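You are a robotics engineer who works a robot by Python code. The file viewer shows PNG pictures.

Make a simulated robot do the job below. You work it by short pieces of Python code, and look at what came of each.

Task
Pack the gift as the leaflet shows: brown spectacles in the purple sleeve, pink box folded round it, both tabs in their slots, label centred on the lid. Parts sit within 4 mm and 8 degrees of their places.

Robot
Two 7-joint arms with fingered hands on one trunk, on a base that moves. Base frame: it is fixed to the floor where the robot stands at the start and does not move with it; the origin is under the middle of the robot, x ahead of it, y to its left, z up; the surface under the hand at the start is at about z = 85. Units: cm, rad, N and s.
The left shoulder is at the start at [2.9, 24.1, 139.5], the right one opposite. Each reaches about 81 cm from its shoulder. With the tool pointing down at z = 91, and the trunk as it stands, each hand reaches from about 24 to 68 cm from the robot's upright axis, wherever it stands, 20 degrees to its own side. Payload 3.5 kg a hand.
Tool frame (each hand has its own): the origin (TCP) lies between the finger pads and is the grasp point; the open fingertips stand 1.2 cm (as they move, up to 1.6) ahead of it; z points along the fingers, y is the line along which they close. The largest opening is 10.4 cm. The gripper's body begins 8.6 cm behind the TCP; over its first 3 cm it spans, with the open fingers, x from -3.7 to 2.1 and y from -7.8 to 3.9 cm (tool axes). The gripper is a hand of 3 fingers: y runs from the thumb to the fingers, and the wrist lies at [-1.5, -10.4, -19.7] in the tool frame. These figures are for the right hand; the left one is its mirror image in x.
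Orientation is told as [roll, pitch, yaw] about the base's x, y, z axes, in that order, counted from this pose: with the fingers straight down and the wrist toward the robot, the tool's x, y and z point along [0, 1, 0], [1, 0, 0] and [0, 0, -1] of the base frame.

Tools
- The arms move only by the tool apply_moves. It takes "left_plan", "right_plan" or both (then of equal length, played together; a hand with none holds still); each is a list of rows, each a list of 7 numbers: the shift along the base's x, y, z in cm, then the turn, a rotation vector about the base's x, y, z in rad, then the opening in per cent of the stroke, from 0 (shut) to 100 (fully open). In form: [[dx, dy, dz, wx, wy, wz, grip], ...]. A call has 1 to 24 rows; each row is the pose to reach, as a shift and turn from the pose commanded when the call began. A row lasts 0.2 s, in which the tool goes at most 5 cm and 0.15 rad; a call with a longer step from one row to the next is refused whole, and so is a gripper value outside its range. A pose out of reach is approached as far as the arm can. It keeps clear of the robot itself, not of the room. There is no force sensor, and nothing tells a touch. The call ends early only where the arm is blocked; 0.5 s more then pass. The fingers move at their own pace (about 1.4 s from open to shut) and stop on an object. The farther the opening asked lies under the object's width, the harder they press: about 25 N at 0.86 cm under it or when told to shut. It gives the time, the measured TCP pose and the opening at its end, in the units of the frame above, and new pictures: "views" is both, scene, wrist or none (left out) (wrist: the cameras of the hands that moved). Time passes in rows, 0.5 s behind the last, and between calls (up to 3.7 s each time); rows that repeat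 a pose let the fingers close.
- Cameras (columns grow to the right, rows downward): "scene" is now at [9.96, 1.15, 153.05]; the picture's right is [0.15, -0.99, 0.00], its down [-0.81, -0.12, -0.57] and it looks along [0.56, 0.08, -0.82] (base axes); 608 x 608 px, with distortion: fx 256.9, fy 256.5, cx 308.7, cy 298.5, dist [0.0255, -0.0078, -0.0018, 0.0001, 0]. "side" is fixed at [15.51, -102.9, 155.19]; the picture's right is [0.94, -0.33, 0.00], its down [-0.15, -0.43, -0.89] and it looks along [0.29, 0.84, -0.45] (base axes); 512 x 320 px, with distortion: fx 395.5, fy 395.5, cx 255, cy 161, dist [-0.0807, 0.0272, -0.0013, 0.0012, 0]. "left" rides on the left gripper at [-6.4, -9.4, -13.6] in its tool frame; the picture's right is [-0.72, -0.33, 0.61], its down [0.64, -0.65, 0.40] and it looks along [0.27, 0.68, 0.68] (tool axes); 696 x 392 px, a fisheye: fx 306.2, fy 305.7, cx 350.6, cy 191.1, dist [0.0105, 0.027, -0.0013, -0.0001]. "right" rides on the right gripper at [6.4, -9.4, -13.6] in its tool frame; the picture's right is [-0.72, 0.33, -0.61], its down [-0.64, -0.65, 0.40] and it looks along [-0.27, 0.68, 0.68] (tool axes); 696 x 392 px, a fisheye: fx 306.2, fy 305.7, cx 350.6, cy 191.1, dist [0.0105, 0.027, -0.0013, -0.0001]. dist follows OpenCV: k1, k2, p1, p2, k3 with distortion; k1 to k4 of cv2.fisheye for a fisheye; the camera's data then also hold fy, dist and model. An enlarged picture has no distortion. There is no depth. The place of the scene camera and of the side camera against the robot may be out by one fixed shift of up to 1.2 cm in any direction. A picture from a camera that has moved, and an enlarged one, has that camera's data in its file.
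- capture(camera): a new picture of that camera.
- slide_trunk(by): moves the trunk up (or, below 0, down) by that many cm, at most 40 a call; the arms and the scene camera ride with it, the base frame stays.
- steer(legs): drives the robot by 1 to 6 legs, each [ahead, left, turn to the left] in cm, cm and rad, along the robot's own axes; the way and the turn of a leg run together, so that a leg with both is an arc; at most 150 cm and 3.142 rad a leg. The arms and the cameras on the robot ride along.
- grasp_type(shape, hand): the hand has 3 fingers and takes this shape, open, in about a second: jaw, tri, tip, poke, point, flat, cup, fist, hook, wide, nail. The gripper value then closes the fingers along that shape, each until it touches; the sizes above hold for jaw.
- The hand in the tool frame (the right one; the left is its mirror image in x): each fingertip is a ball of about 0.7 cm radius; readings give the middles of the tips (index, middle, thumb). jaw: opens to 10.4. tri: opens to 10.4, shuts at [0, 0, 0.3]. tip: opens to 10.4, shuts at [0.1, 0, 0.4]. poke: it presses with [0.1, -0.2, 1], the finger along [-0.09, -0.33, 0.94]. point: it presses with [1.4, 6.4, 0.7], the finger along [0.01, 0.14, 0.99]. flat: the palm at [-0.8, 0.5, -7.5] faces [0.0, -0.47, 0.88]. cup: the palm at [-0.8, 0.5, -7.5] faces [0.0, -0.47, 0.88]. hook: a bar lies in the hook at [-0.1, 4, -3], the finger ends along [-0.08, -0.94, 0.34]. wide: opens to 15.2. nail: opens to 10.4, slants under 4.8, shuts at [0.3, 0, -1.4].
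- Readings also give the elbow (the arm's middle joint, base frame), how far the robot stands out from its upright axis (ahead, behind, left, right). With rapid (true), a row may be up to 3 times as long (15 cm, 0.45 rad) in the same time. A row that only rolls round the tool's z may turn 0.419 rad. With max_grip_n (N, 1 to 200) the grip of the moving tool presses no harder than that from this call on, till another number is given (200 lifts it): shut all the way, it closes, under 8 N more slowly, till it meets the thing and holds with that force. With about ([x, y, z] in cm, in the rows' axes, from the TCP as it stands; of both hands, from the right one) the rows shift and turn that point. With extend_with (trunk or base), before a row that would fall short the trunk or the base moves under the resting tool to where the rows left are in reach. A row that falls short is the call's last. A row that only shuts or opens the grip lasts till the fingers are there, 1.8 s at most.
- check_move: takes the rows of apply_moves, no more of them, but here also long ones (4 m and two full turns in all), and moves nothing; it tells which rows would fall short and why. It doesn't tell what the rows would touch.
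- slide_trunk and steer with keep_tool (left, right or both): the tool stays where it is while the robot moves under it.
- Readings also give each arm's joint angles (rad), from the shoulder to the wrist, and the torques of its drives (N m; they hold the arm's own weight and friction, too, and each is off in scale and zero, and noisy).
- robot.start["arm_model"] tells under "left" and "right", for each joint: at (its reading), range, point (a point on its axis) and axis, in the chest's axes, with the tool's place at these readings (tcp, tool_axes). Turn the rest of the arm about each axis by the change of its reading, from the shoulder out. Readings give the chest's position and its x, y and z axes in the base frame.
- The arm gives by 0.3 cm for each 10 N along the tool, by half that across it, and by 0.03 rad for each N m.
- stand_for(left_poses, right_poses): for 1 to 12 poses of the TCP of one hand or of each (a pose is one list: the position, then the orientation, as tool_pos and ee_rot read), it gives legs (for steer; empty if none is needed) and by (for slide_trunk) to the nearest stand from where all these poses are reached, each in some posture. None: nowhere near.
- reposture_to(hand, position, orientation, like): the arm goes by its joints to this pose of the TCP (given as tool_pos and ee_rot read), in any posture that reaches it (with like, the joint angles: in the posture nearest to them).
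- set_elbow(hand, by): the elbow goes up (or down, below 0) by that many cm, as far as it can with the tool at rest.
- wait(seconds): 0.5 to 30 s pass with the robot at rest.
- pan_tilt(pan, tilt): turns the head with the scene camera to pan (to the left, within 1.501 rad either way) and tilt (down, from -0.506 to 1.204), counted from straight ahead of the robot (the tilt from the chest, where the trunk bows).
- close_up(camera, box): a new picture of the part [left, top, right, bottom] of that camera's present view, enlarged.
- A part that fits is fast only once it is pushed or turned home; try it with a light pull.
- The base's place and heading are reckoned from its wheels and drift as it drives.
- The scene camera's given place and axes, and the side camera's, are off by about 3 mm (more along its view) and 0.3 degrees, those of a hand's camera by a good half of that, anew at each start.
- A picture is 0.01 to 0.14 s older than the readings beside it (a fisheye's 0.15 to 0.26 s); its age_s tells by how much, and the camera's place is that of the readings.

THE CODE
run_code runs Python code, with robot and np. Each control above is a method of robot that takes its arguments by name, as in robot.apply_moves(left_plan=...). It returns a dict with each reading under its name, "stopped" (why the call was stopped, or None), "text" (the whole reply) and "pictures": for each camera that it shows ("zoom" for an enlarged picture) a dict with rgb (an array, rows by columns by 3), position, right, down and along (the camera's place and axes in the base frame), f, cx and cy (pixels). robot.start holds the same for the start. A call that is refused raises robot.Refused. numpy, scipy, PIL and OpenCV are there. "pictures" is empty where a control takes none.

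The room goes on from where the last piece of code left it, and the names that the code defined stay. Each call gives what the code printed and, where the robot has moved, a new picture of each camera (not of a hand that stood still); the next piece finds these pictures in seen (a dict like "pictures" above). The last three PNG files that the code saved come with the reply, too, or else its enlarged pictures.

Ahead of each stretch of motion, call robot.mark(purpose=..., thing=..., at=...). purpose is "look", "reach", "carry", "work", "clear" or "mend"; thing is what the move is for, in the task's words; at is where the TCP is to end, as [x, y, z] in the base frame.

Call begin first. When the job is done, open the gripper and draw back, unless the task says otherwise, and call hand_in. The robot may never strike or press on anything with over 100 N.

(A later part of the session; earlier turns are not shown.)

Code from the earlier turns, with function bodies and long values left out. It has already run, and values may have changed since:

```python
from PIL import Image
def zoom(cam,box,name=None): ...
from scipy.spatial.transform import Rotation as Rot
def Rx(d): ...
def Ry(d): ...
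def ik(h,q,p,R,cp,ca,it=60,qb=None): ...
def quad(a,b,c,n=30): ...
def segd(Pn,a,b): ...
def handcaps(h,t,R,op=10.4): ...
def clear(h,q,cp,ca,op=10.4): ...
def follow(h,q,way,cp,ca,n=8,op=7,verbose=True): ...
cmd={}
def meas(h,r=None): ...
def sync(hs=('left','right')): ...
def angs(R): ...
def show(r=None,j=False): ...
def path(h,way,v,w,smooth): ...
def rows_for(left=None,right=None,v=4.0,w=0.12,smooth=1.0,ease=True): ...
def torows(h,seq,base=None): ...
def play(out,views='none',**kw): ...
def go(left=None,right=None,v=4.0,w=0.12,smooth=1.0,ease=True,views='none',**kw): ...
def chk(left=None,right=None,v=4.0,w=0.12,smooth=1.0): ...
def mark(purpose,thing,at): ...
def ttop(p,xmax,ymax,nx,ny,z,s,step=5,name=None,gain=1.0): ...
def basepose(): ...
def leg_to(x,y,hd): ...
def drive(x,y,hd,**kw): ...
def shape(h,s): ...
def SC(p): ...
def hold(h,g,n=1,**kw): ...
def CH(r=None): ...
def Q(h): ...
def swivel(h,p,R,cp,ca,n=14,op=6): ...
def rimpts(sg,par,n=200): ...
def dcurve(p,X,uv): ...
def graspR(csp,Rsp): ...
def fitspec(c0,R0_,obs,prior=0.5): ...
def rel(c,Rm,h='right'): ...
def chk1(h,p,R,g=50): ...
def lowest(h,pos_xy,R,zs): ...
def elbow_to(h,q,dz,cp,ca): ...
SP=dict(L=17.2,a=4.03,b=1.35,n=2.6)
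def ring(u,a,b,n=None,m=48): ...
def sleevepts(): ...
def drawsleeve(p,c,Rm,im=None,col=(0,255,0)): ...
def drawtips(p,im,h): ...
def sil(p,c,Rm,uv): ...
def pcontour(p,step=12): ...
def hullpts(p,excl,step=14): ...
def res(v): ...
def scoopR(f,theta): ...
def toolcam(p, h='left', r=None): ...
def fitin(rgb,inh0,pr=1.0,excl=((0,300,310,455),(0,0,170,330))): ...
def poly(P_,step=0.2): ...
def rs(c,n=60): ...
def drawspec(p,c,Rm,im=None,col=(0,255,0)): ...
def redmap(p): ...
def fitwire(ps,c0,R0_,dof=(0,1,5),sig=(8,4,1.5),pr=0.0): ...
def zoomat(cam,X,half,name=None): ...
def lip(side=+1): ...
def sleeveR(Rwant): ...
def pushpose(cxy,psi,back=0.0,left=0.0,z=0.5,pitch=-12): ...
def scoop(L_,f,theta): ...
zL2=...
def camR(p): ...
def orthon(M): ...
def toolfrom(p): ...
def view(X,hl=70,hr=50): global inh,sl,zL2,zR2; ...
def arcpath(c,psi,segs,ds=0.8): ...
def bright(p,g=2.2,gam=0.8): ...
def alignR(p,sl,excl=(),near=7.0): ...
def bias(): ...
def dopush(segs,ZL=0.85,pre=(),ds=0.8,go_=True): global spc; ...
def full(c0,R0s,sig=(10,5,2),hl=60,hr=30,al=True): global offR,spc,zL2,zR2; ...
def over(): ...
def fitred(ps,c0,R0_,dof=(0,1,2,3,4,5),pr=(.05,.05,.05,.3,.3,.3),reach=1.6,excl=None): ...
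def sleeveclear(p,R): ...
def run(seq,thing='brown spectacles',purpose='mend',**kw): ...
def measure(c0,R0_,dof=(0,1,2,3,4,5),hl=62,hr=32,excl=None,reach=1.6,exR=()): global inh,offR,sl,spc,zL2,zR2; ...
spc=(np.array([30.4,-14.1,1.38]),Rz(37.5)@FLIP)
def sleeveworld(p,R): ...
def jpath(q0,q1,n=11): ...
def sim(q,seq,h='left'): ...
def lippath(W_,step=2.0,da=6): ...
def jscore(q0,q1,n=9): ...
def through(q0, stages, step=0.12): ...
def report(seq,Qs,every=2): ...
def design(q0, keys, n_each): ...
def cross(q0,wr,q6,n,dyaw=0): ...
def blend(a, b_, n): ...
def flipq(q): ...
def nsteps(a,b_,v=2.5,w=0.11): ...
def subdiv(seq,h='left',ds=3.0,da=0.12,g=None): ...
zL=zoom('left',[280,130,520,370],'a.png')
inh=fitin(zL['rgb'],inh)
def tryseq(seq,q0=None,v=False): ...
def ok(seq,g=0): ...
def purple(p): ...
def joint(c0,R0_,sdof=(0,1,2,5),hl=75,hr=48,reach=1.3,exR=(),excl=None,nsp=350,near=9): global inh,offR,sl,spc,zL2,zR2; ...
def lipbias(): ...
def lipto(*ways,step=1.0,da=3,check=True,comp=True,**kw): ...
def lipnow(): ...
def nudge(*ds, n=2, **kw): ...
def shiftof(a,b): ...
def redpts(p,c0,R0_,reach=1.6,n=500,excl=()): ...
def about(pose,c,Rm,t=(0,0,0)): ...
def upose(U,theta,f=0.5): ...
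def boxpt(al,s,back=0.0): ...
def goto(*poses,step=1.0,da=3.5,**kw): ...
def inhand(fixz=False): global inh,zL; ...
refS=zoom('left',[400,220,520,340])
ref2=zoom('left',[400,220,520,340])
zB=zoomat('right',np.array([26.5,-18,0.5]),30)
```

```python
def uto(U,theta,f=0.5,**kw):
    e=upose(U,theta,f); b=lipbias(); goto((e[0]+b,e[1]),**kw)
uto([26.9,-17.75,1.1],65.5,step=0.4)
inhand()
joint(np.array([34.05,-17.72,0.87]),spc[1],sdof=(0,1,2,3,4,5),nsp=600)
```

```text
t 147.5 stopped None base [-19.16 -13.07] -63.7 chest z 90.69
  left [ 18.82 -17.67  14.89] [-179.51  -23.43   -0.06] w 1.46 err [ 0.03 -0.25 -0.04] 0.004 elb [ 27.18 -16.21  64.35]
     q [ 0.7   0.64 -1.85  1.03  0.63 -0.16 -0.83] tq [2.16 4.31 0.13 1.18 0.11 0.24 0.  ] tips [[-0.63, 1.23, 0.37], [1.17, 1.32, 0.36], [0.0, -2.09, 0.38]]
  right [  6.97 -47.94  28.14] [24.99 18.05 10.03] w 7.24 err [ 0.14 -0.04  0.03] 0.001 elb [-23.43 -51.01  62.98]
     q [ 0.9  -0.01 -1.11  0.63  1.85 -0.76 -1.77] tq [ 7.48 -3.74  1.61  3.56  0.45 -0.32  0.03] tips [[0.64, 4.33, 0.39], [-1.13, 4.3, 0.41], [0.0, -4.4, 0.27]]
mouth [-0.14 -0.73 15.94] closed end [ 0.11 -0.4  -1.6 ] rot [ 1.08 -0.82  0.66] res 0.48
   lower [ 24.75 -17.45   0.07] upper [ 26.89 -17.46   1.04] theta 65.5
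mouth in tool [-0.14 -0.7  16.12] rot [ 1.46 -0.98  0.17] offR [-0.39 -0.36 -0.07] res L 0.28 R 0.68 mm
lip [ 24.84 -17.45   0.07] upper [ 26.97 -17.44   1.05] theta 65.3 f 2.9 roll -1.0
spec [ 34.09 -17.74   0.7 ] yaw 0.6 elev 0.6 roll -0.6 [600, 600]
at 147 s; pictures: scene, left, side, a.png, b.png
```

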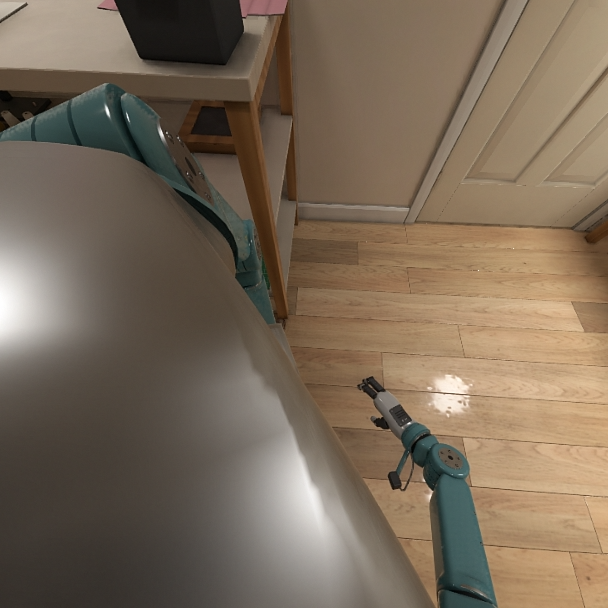

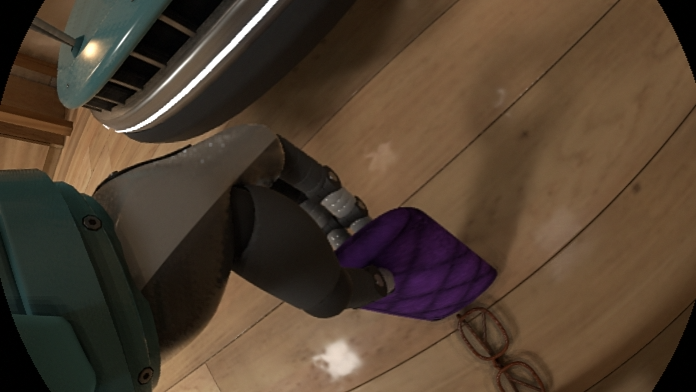

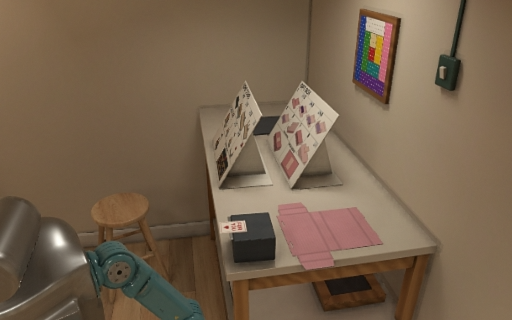

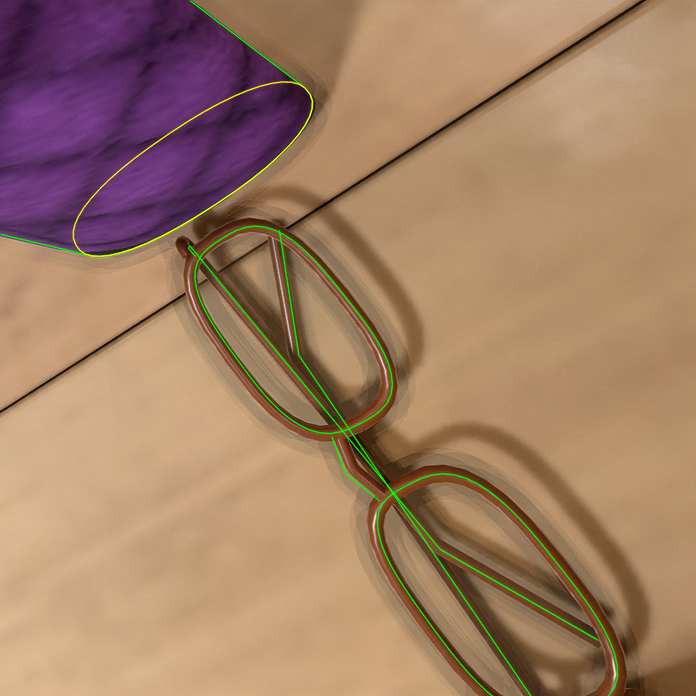

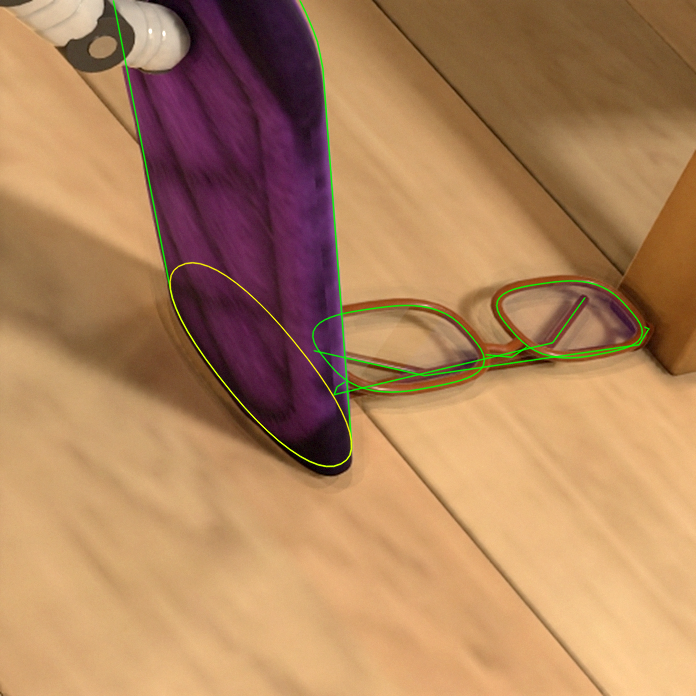

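```python
inh0=inh
refS=zoom('left',[400,220,520,340])
nudge((0.3,-0.2,-0.1,0),(0.45,0,0,0),(0.95,0,0.4,0))
ref2=zoom('left',[400,220,520,340]); shiftof(refS,ref2)
joint(*spc,sdof=(0,1,2,3,4,5),nsp=600)
```

```text
t 149.0 stopped None base [-19.16 -13.07] -63.7 chest z 90.68
  left [ 20.28 -17.86  15.47] [-179.4   -22.92    0.  ] w 1.48 err [-0.2  -0.23  0.24] 0.006 elb [ 28.28 -17.28  65.06]
     q [ 0.77  0.66 -1.95  1.03  0.7  -0.11 -0.83] tq [ 3.35  6.27  0.43  0.01 -0.06 -0.14 -0.05] tips [[-0.63, 1.23, 0.37], [1.17, 1.32, 0.36], [0.0, -2.09, 0.38]]
  right [  6.97 -47.93  28.15] [24.99 18.05 10.03] w 7.24 err [ 0.14 -0.03  0.04] 0.001 elb [-23.43 -51.01  62.98]
     q [ 0.9  -0.01 -1.11  0.63  1.85 -0.76 -1.77] tq [ 7.58 -3.21  1.57  3.48  0.46 -0.3   0.01] tips [[0.64, 4.33, 0.39], [-1.13, 4.3, 0.41], [0.0, -4.4, 0.27]]
lip cmd [ 26.42 -17.41   0.2 ] meas [ 26.14 -17.65   0.41]
corner [505. 291.] -> [468. 241.] edge 472.0 -> 402.0
mouth in tool [-0.2   0.42 16.08] rot [-2.89 -1.14  0.12] offR [-0.28 -0.5   0.12] res L 0.26 R 0.49 mm
lip [ 25.12 -17.58   0.09] upper [ 27.33 -17.56   0.89] theta 70.0 f 3.8 roll -1.1
spec [ 34.33 -17.83   0.8 ] yaw 0.8 elev 0.6 roll 0.0 [600, 600]
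at 149 s; pictures: scene, left, side, a.png, b.png
```

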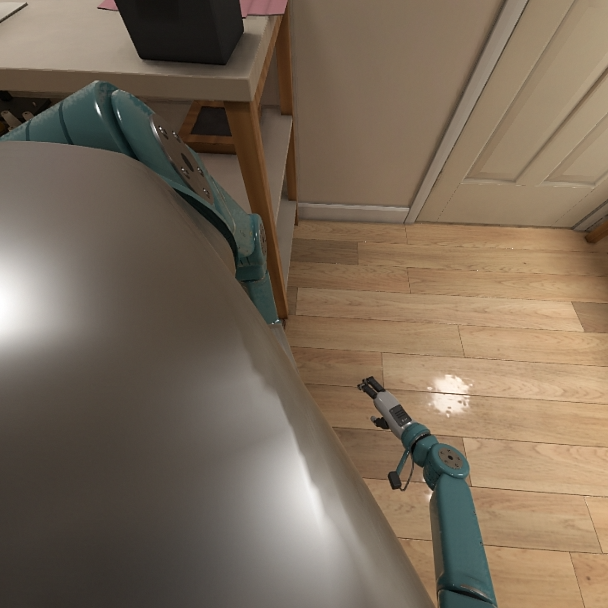

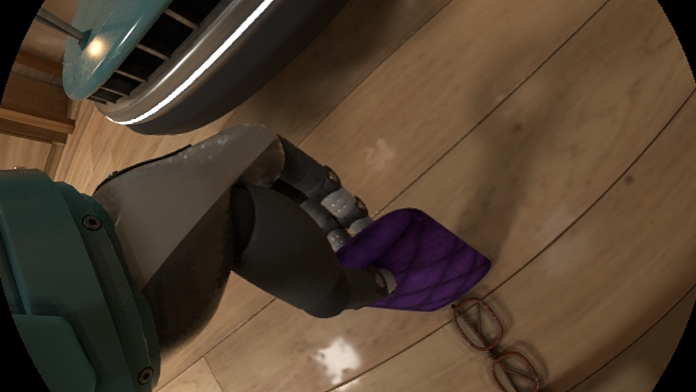

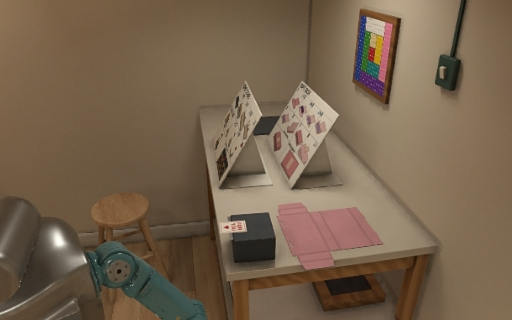

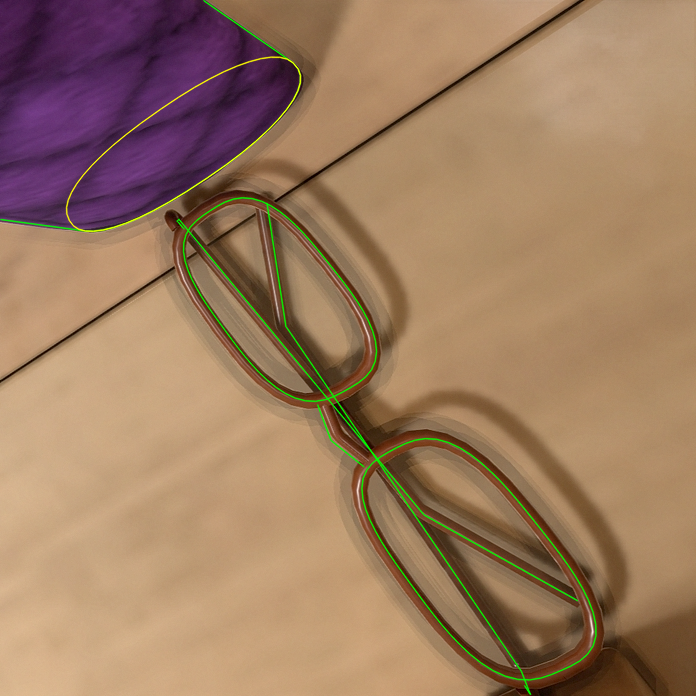

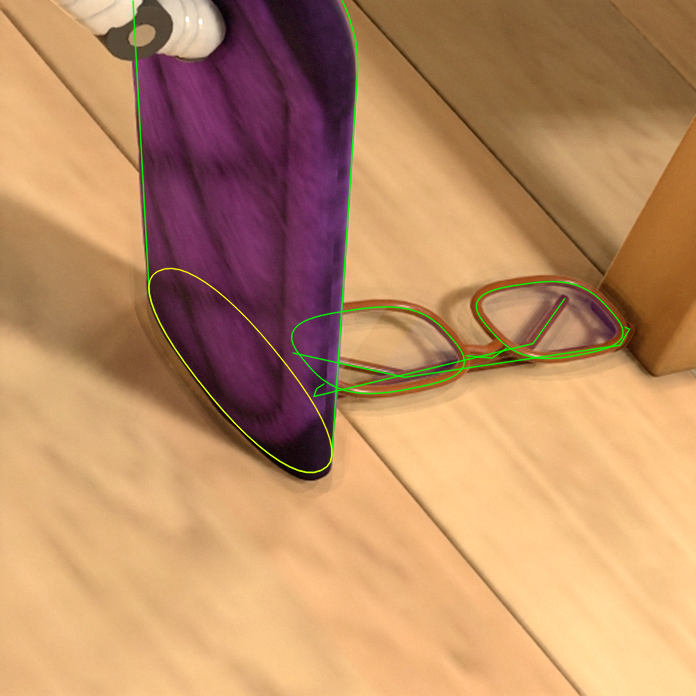

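```python
nudge((0.55,0,0.35,0),(0.1,0,0.5,-1),(0.05,0,0.5,-1.5))
ref2=zoom('left',[400,220,520,340]); shiftof(refS,ref2)
joint(*spc,sdof=(0,1,2,3,4,5),nsp=600,hl=90)
```

```text
t 150.7 stopped None base [-19.16 -13.07] -63.7 chest z 90.68
  left [ 20.29 -18.03  16.45] [-179.69  -25.27   -0.29] w 1.36 err [-0.23 -0.35  0.1 ] 0.009 elb [ 28.72 -15.75  65.26]
     q [ 0.7   0.71 -1.79  1.13  0.56 -0.24 -0.81] tq [ 1.77  7.19  0.69  0.87 -0.14 -0.21 -0.02] tips [[-0.73, 1.13, 0.38], [1.15, 1.15, 0.38], [-0.18, -2.24, 0.46]]
  right [  6.97 -47.94  28.14] [24.99 18.05 10.03] w 7.24 err [ 0.14 -0.04  0.03] 0.001 elb [-23.43 -51.01  62.98]
     q [ 0.9  -0.01 -1.11  0.63  1.85 -0.76 -1.77] tq [ 7.52 -3.84  1.51  3.53  0.45 -0.29  0.04] tips [[0.64, 4.33, 0.39], [-1.13, 4.3, 0.41], [0.0, -4.4, 0.27]]
lip cmd [ 26.03 -17.36   1.23] meas [ 25.68 -17.72   1.28]
corner [505. 291.] -> [417. 201.] edge 472.0 -> 334.0
mouth in tool [ 0.06  1.45 15.82] rot [-7.41 -0.02 -1.56] offR [-0.33 -0.4   0.05] res L 0.21 R 0.61 mm
lip [ 24.86 -17.95   1.16] upper [ 27.09 -17.87   1.87] theta 72.2 f 1.2 roll 0.3
spec [ 34.08 -18.     1.44] yaw 2.2 elev -3.9 roll -0.5 [600, 600]
at 151 s; pictures: scene, left, side, a.png, b.png
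```

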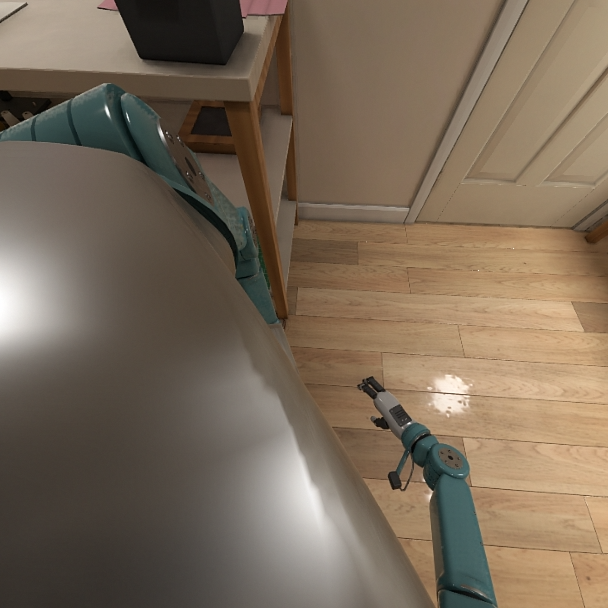

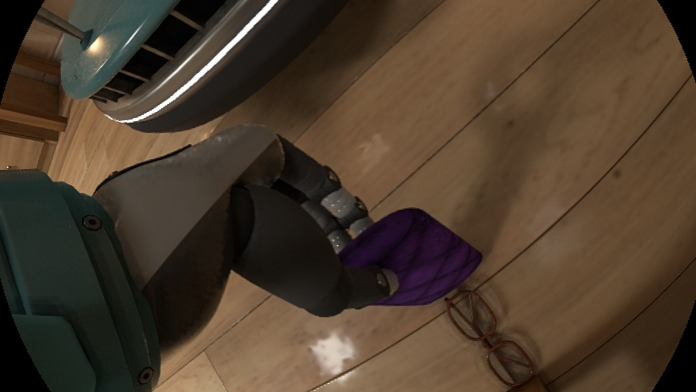

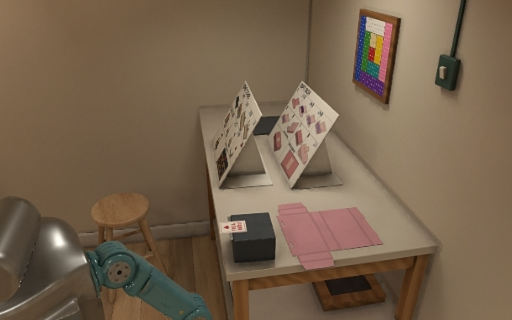

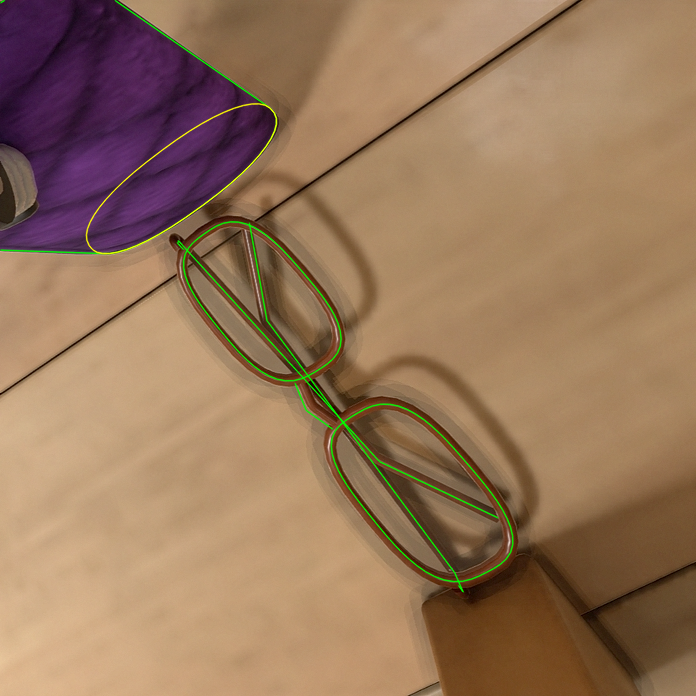

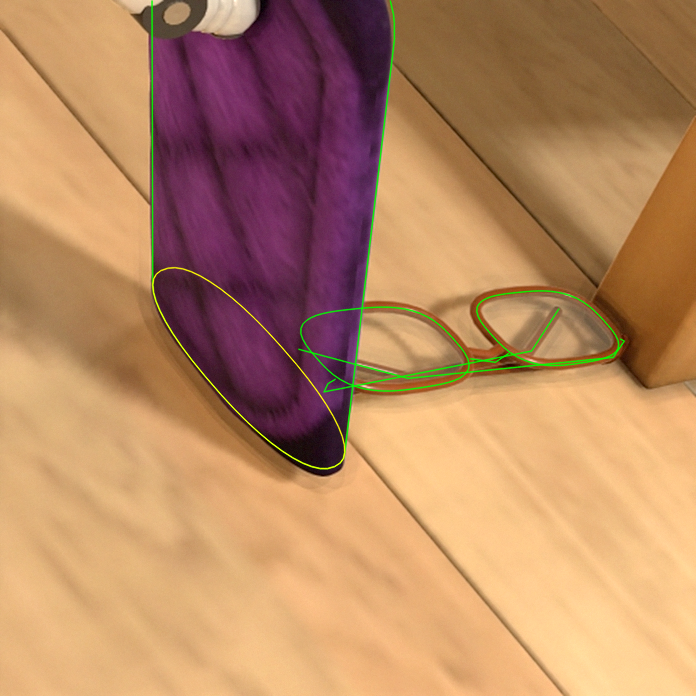

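```python
def CS(): return lip(-1)+inh[1]@np.array([0.3,0,0])
def arcmove(Pv,dal,dth,over=0.0,dy=0.0,n=8,dPz=0.0,go_=True):
    p,R=meas('left'); pz,Rz_=toolfrom(zL2); C0=(p+R@CS()+pz+Rz_@CS())/2; pc,Rc=cmd['left']; Cc=pc+Rc@CS()
    v=C0[[0,2]]-np.array(Pv); r=np.hypot(*v); a0=np.arctan2(v[1],-v[0]); seq=[]
    for u in np.linspace(0,1,n+1)[1:]:
        a=a0+np.radians(dal)*u; rr=r-over*u; C=np.array([Pv[0]-rr*np.cos(a),C0[1]+dy*u,Pv[1]+dPz*u*u+rr*np.sin(a)])
        Rn=Ry(dth*u)@Rc; seq.append((Cc+C-C0-Rn@CS(),Rn,0))
    print('C0',C0,'r %.2f a0 %.1f'%(r,np.degrees(a0)),'-> C',C,'theta',-np.degrees(np.arcsin((Rn@inh[1])[2,0])))
    if go_: run(seq)
    return seq
def predict(dal,Pv=(40.7,1.1)):
    c,Rm=spc; Pw=np.array([Pv[0],c[1],Pv[1]]); return Pw+Ry(dal)@(c-Pw),Ry(dal)@Rm
print(predict(18))
s=arcmove((40.7,1.15),18,-18,over=0.1,dy=0.3,n=8,dPz=-0.08,go_=False)
```

```text
(array([ 34.51, -18.  ,   3.47]), array([[ 0.93,  0.03, -0.37],
       [ 0.04, -1.  ,  0.01],
       [-0.37, -0.02, -0.93]]))
C0 [ 27.06 -17.9    1.59] r 13.65 a0 1.9 -> C [ 27.96 -17.6    5.67] theta 53.68095241664441
at 151 s; pictures: none, as the robot has not moved
```

```python
pr=predict(18)
arcmove((40.7,1.15),18,-18,over=0.1,dy=0.3,n=8,dPz=-0.08)
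joint(*pr,sdof=(0,1,2,3,4,5),nsp=600,hl=90,reach=1.8)
```

```text
C0 [ 27.06 -17.9    1.59] r 13.65 a0 1.9 -> C [ 27.96 -17.6    5.67] theta 53.68095241664441
t 152.9 stopped None base [-19.16 -13.07] -63.7 chest z 90.69
  left [ 17.16 -17.62  17.75] [-179.28  -43.72    0.29] w 1.43 err [-0.02 -0.25  0.14] 0.004 elb [ 23.09 -11.21  63.07]
     q [ 0.41  0.59 -1.43  1.24 -0.1  -0.74 -0.49] tq [ 0.61  5.72  0.36  1.54 -0.22 -0.7  -0.1 ] tips [[-0.52, 1.27, 0.38], [1.15, 1.15, 0.38], [-0.1, -2.15, 0.32]]
  right [  6.97 -47.94  28.14] [24.99 18.05 10.03] w 7.24 err [ 0.14 -0.04  0.03] 0.001 elb [-23.43 -51.01  62.98]
     q [ 0.9  -0.01 -1.11  0.63  1.85 -0.76 -1.77] tq [ 7.33 -3.75  1.39  3.34  0.45 -0.3   0.01] tips [[0.64, 4.33, 0.39], [-1.13, 4.3, 0.41], [0.0, -4.4, 0.27]]
mouth in tool [ 0.11  1.81 15.92] rot [-8.12 -0.2  -1.46] offR [-0.37 -0.41 -0.03] res L 0.28 R 0.49 mm
lip [ 25.97 -17.74   4.26] upper [ 27.88 -17.65   5.62] theta 54.5 f 0.3 roll 1.1
spec [ 34.65 -17.88   3.11] yaw 1.8 elev -22.3 roll 0.4 [600, 600]
at 153 s; pictures: scene, left, side, a.png, b.png
```

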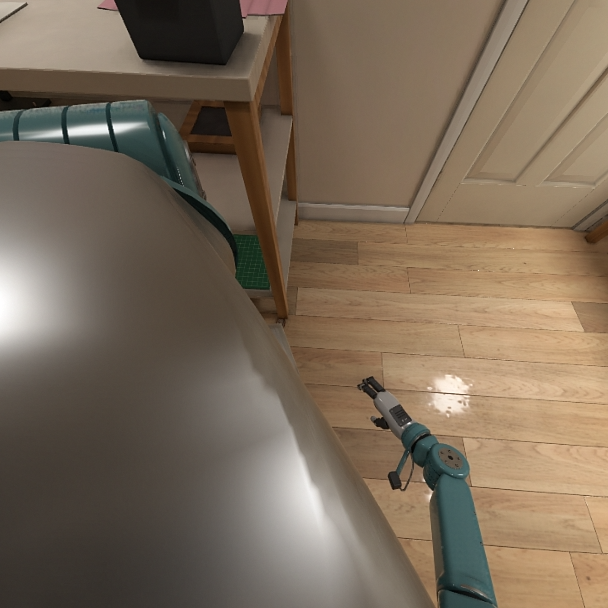

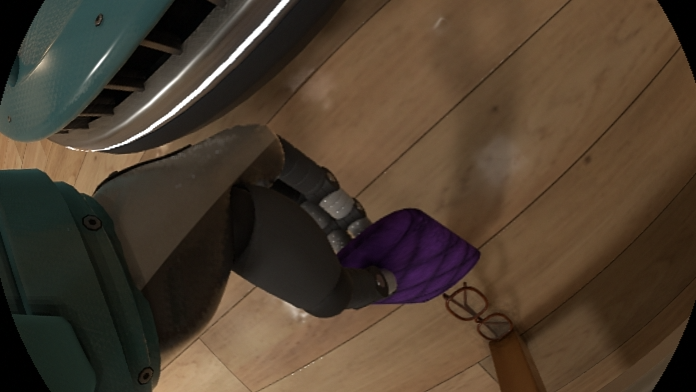

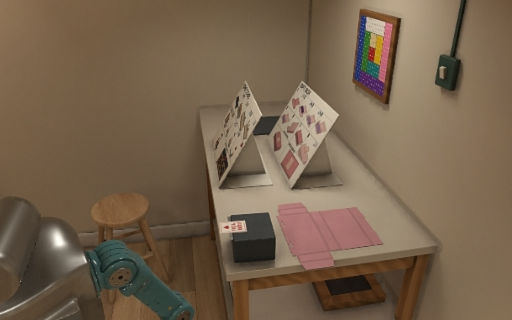

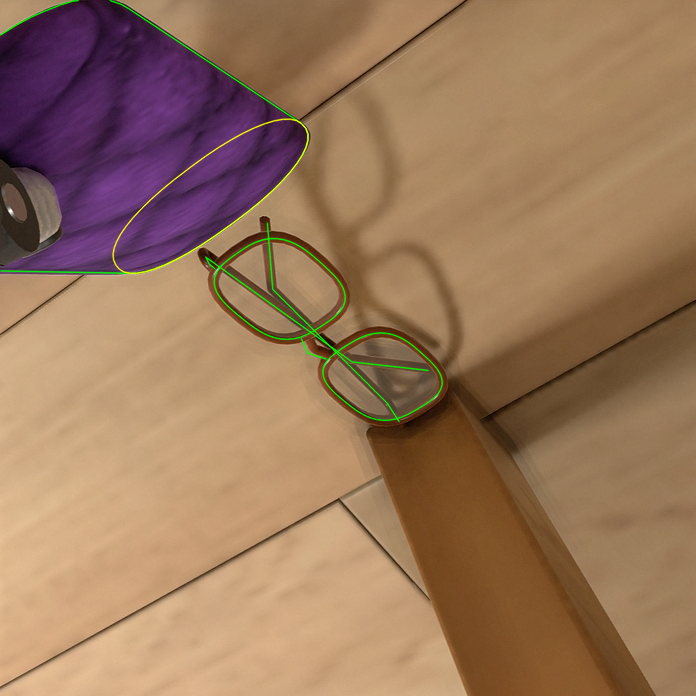

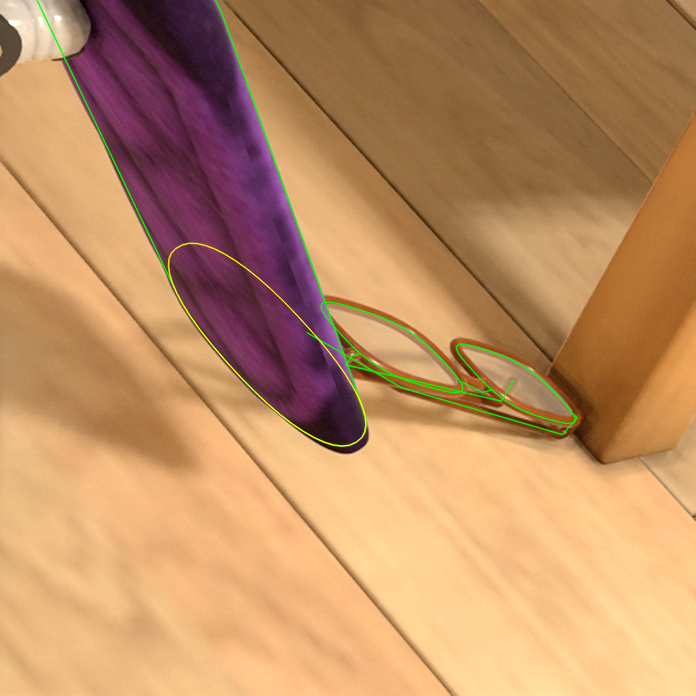

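```python
def rel():
    pp,RR=toolfrom(zL2); c,Rm=spc
    print('in spec frame: upper',Rm.T@(pp+RR@lip(-1)-c),'lower',Rm.T@(pp+RR@lip(1)-c),'far top edge',c+Rm@[6.65,0,-0.18],'far bottom',c+Rm@[6.65,0,1.2])
rel()
pr=predict(16,(40.8,0.8))
arcmove((40.85,0.8),16,0,over=0.05,dy=0.15,n=7,dPz=-0.18)
joint(*pr,sdof=(0,1,2,3,4,5),nsp=600,hl=80,reach=1.8); rel()
```

```text
in spec frame: upper [-7.21 -0.44  0.23] lower [-8.47 -0.42  2.22] far top edge [ 40.87 -17.69   0.75] far bottom [ 40.35 -17.71  -0.52]
C0 [ 28.02 -17.65   5.4 ] r 13.63 a0 19.7 -> C [ 29.82 -17.5    8.55] theta 54.397047397460966
t 154.5 stopped None base [-19.16 -13.07] -63.7 chest z 90.69
  left [ 18.82 -17.48  20.91] [-179.23  -43.83    0.34] w 1.45 err [-0.17 -0.26  0.15] 0.005 elb [25.99 -9.92 65.28]
     q [ 0.41  0.72 -1.42  1.44 -0.07 -0.82 -0.51] tq [ 0.34  6.34  1.06  1.36 -0.29 -0.72 -0.08] tips [[-0.52, 1.27, 0.38], [1.14, 1.36, 0.37], [0.15, -2.11, 0.25]]
  right [  6.96 -47.93  28.15] [24.99 18.05 10.03] w 7.24 err [ 0.13 -0.03  0.04] 0.001 elb [-23.43 -51.01  62.98]
     q [ 0.9  -0.01 -1.11  0.63  1.85 -0.76 -1.77] tq [ 7.55 -3.82  1.51  3.35  0.47 -0.28  0.02] tips [[0.64, 4.33, 0.39], [-1.13, 4.3, 0.41], [0.0, -4.4, 0.27]]
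mouth in tool [ 0.07  1.   15.84] rot [-5.37 -0.35  1.34] offR [-0.24 -0.3   0.24] res L 0.33 R 0.46 mm
lip [ 28.24 -17.38   8.04] upper [ 30.08 -17.41   9.5 ] theta 51.5 f 1.0 roll -0.9
spec [ 35.78 -17.7    5.13] yaw 0.6 elev -40.9 roll -0.1 [600, 600]
in spec frame: upper [-7.17 -0.35  0.44] lower [-7.6  -0.4   2.74] far top edge [ 40.93 -17.65   0.92] far bottom [ 40.03 -17.66  -0.13]
at 155 s; pictures: scene, left, side, a.png, b.png
```

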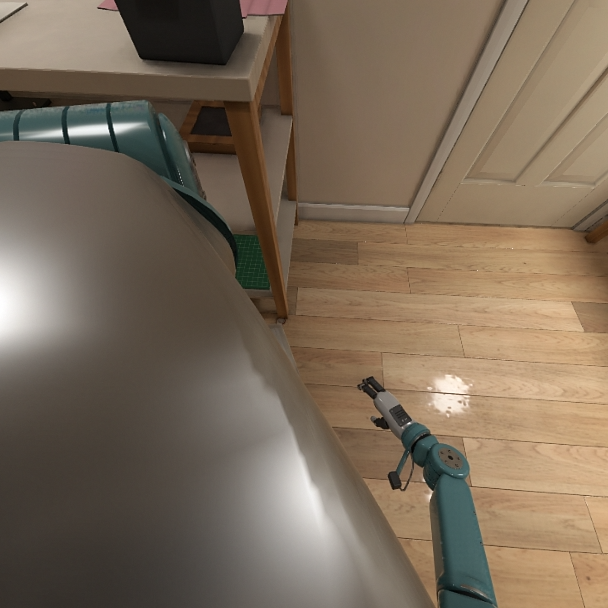

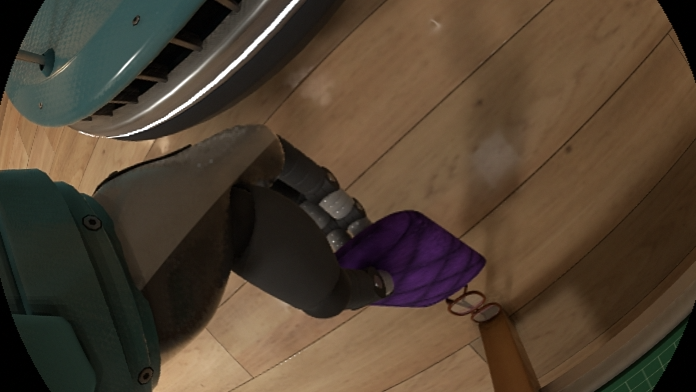

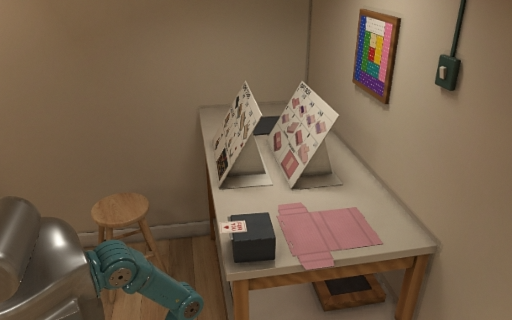

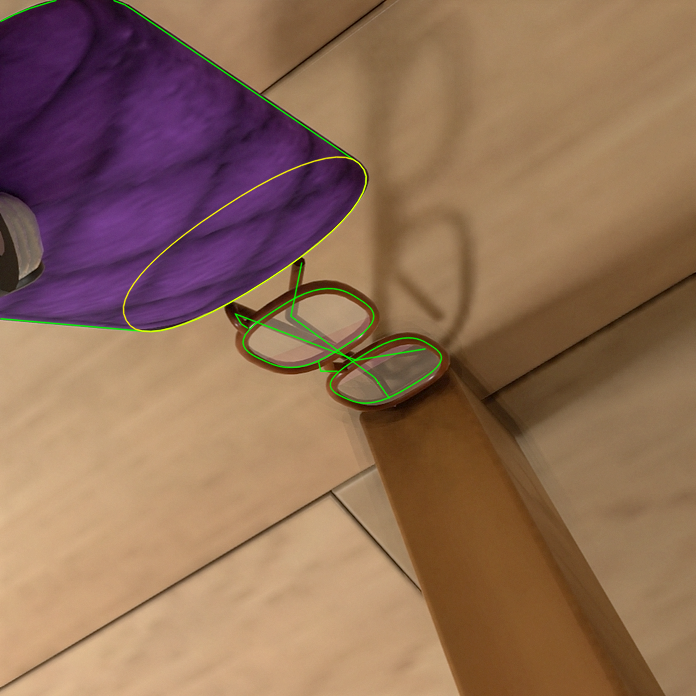

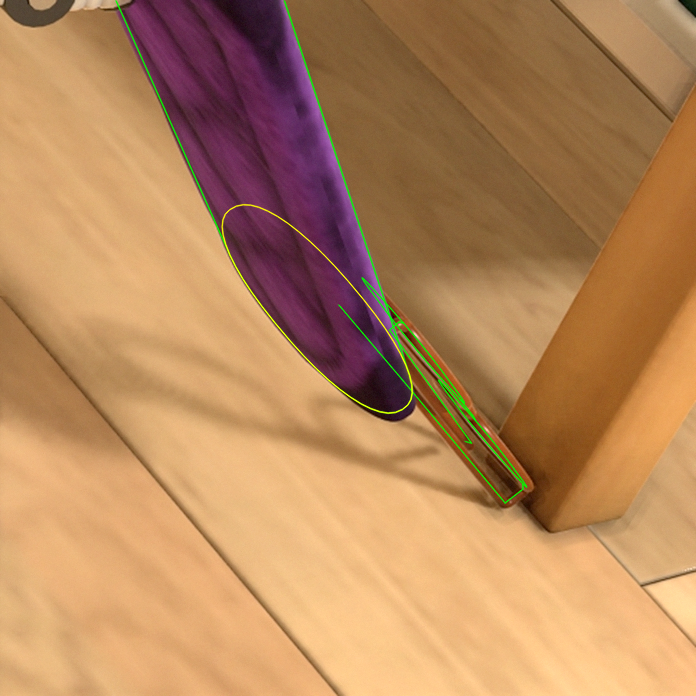

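```python
GC=np.array([0,-0.35,0.2]); TW=0.35
def defl(ih,y):   # in-hand pose with the mouth at tool y, turned about the grip centre
    a=(ih[0][1]-y)/(ih[0][2]-GC[2]); Rr=Rx(np.degrees(a)); return GC+Rr@(ih[0]-GC),Rr@ih[1]
def cpoint(ih,inner): return ih[0]+ih[1]@np.array([0.3,0,-SP['b']+(TW if inner else 0)])
def theta_of(R,ih): return -np.degrees(np.arcsin((R@ih[1])[2,0]))
def pinchpath(al0,s0,al1,th1,y1,over=0.0,n=8,dy=0.0):
    pc,Rc=cmd['left']; pm,Rm_=meas('left'); th0=theta_of(Rm_,inh); y0=inh[0][1]; in0=th0<al0
    off=pc+Rc@cpoint(inh,in0)-boxpt(al0,s0-(TW if in0 else 0)); seq=[]
    for u in np.linspace(0,1,n+1)[1:]:
        al=al0+(al1-al0)*u; th_=th0+(th1-th0)*u; ih=defl(inh,y0+(y1-y0)*u); inn=th_<al
        Rn=Ry(th_-th0-(theta_of(Rc,ih)-theta_of(Rc,inh)))@Rc
        C=boxpt(al,s0-(TW if inn else 0),-over*min(1,2*u))+off+np.array([0,dy*u,0]); seq.append((C-Rn@cpoint(ih,inn),Rn,0))
    return seq
print(defl(inh,-0.3)[0],theta_of(cmd['left'][1],inh),theta_of(cmd['left'][1],defl(inh,-0.3)))
s=pinchpath(40.9,0.76,51,41,-0.4,over=0.1,n=8)
for a in s: print(np.round(a[0],2),angs(a[1]))
print(ok(s))
s2=pinchpath(40.9,0.76,61,32,-1.0,over=0.1,n=8); print(ok(s2))
```

```text
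[ 0.07 -0.3  15.9 ] 51.63033842414463 46.878550727719905
[ 18.92 -17.23  20.7 ] [-179.38  -44.41   -0.  ]
[ 18.87 -17.23  20.62] [-179.37  -45.08    0.01]
[ 18.83 -17.23  20.53] [-179.36  -45.76    0.02]
[ 18.79 -17.23  20.42] [-179.35  -46.43    0.03]
[ 18.74 -17.24  20.34] [-179.35  -47.11    0.04]
[ 18.7  -17.24  20.25] [-179.34  -47.79    0.05]
[ 18.68 -17.24  20.14] [-179.33  -48.46    0.06]
[ 18.66 -17.24  20.03] [-179.32  -49.14    0.07]
(True, 'every row is in reach')
(True, 'every row is in reach')
at 155 s; pictures: scene, side
```

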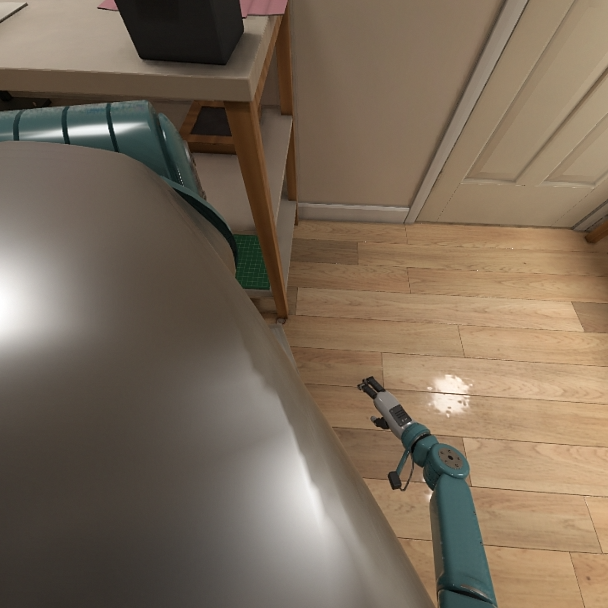

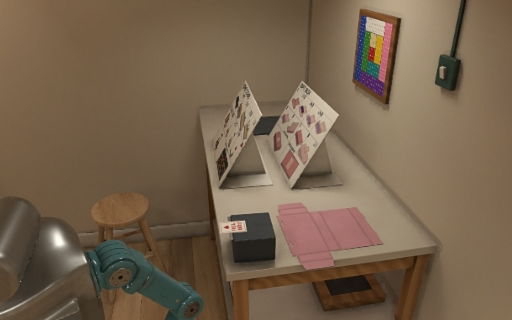

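```python
pr=predict(11,(40.5,0.6))
run(s)
inhand()
joint(*pr,sdof=(0,1,2,3,4,5),nsp=600,hl=70,reach=2.0); rel()
```

```text
t 156.4 stopped None base [-19.16 -13.07] -63.7 chest z 90.69
  left [ 18.62 -17.48  20.2 ] [-179.11  -49.39    0.4 ] w 1.52 err [-0.04 -0.24  0.17] 0.006 elb [ 23.97 -10.34  63.57]
     q [ 0.39  0.63 -1.41  1.35 -0.17 -0.9  -0.46] tq [-0.76  4.2   0.63  1.67 -0.2  -0.33 -0.02] tips [[-0.45, 1.28, 0.44], [1.17, 1.39, 0.35], [0.0, -1.98, 0.26]]
  right [  6.96 -47.94  28.14] [24.99 18.05 10.03] w 7.24 err [ 0.13 -0.04  0.03] 0.001 elb [-23.43 -51.01  62.98]
     q [ 0.9  -0.01 -1.11  0.63  1.85 -0.76 -1.77] tq [ 7.4  -3.56  1.57  3.41  0.47 -0.29  0.02] tips [[0.64, 4.33, 0.39], [-1.13, 4.3, 0.41], [0.0, -4.4, 0.27]]
mouth [ 0.08 -0.61 15.85] closed end [ 0.16 -0.34 -1.69] rot [ 0.9  -0.27  0.83] res 0.49
   lower [ 30.31 -17.47   9.44] upper [ 31.81 -17.48  11.25] theta 39.7
mouth in tool [ 0.07 -0.59 15.95] rot [ 1.06 -0.42  0.46] offR [-0.32 -0.23  0.1 ] res L 0.22 R 0.52 mm
lip [ 30.45 -17.32   9.3 ] upper [ 31.94 -17.31  11.11] theta 39.6 f 1.0 roll -0.3
spec [ 36.53 -17.73   5.89] yaw -0.8 elev -52.6 roll 2.4 [600, 600]
in spec frame: upper [-6.94 -0.39  0.46] lower [-6.41 -0.52  2.74] far top edge [ 40.71 -17.77   0.71] far bottom [ 39.62 -17.85  -0.12]
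at 156 s; pictures: scene, left, side, a.png, b.png
```

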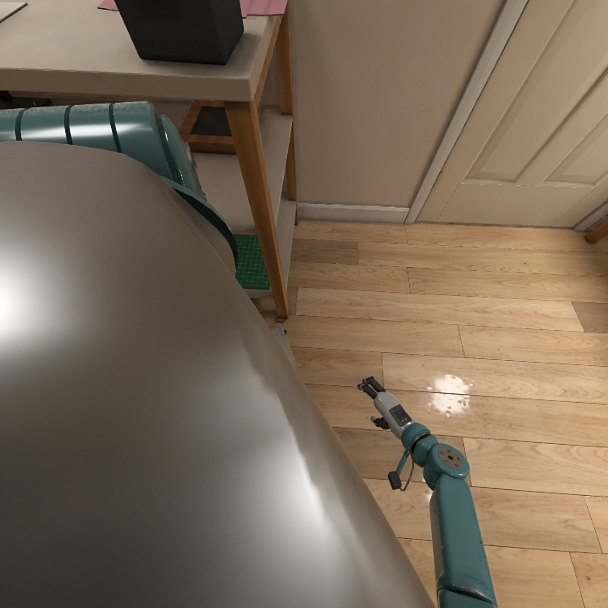

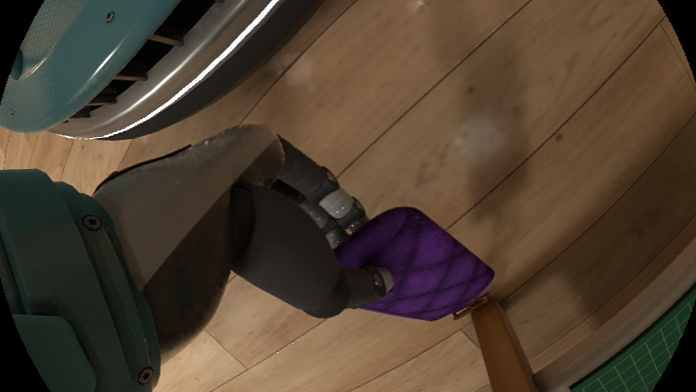

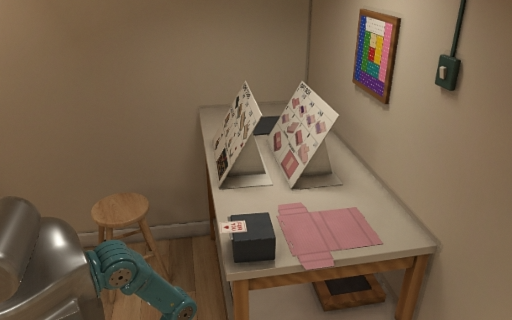

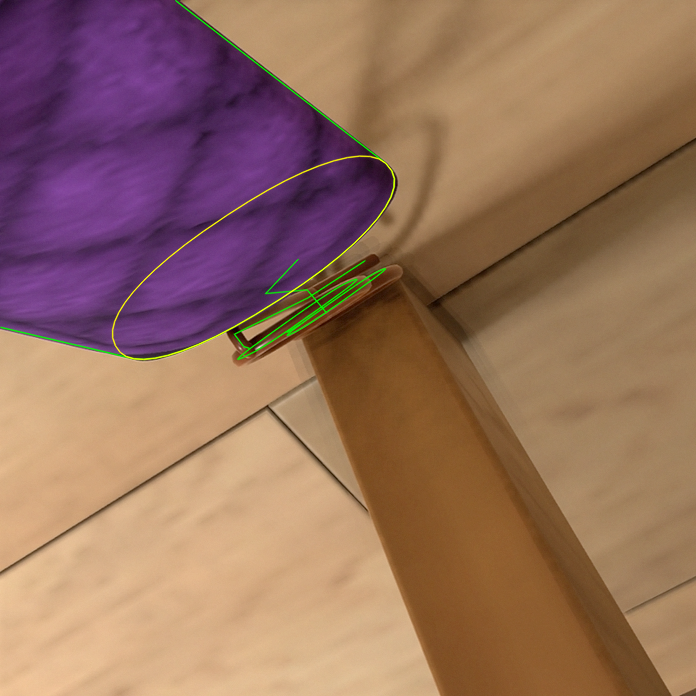

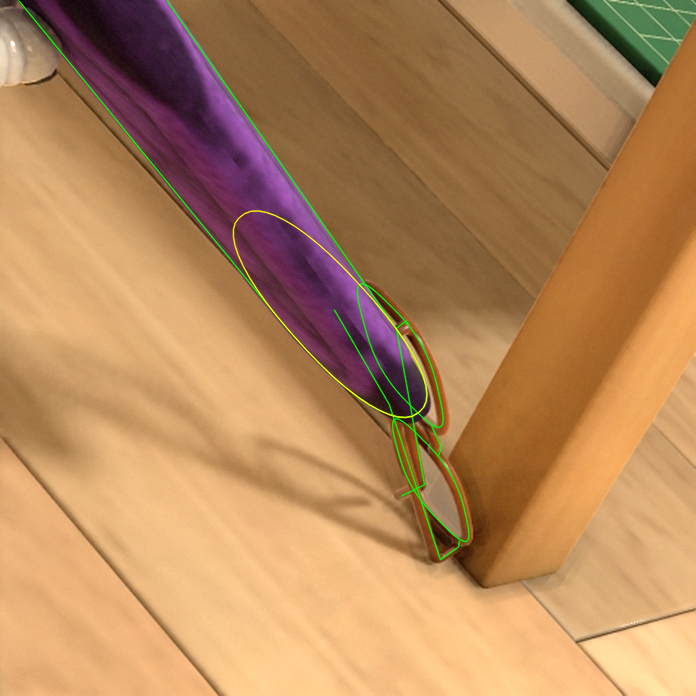

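```python
s=pinchpath(52.6,0.76,57,33,-0.7,over=0.08,n=6); pr=predict(4.5,(40.3,0.4))
run(s)
inhand()
joint(*pr,sdof=(0,1,2,3,4,5),nsp=600,hl=60,reach=2.0); rel()
```

```text
t 157.9 stopped None base [-19.16 -13.07] -63.7 chest z 90.69
  left [ 18.43 -17.44  19.06] [-179.28  -55.92    0.11] w 1.52 err [-0.07 -0.2   0.1 ] 0.011 elb [ 20.92 -11.45  62.08]
     q [ 0.37  0.52 -1.4   1.2  -0.27 -0.97 -0.4 ] tq [-1.12  3.59  0.12  2.26 -0.06 -0.16 -0.08] tips [[-0.45, 1.28, 0.44], [1.17, 1.39, 0.35], [0.0, -1.98, 0.26]]
  right [  6.97 -47.94  28.15] [24.99 18.05 10.03] w 7.24 err [ 0.14 -0.04  0.04] 0.001 elb [-23.43 -51.01  62.98]
     q [ 0.9  -0.01 -1.11  0.63  1.85 -0.76 -1.77] tq [ 7.54 -3.55  1.6   3.41  0.48 -0.28  0.  ] tips [[0.64, 4.33, 0.39], [-1.13, 4.3, 0.41], [0.0, -4.4, 0.27]]
mouth [ 0.12 -0.78 15.85] closed end [ 0.14 -0.31 -1.69] rot [ 1.54 -0.07  0.75] res 0.45
   lower [ 31.36 -17.42   9.84] upper [ 32.62 -17.44  11.82] theta 32.5
mouth in tool [ 0.11 -0.73 16.07] rot [ 1.82 -0.37 -0.49] offR [-0.32 -0.14  0.12] res L 0.28 R 0.48 mm
lip [ 31.56 -17.24   9.7 ] upper [ 32.82 -17.2   11.68] theta 32.4 f 1.1 roll 0.4
spec [ 36.86 -17.74   6.14] yaw -3.8 elev -58.2 roll 4.5 [557, 600]
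in spec frame: upper [-6.86 -0.35  0.49] lower [-5.83 -0.54  2.59] far top edge [ 40.52 -17.96   0.58] far bottom [ 39.34 -18.09  -0.14]
at 158 s; pictures: scene, left, side, a.png, b.png
```

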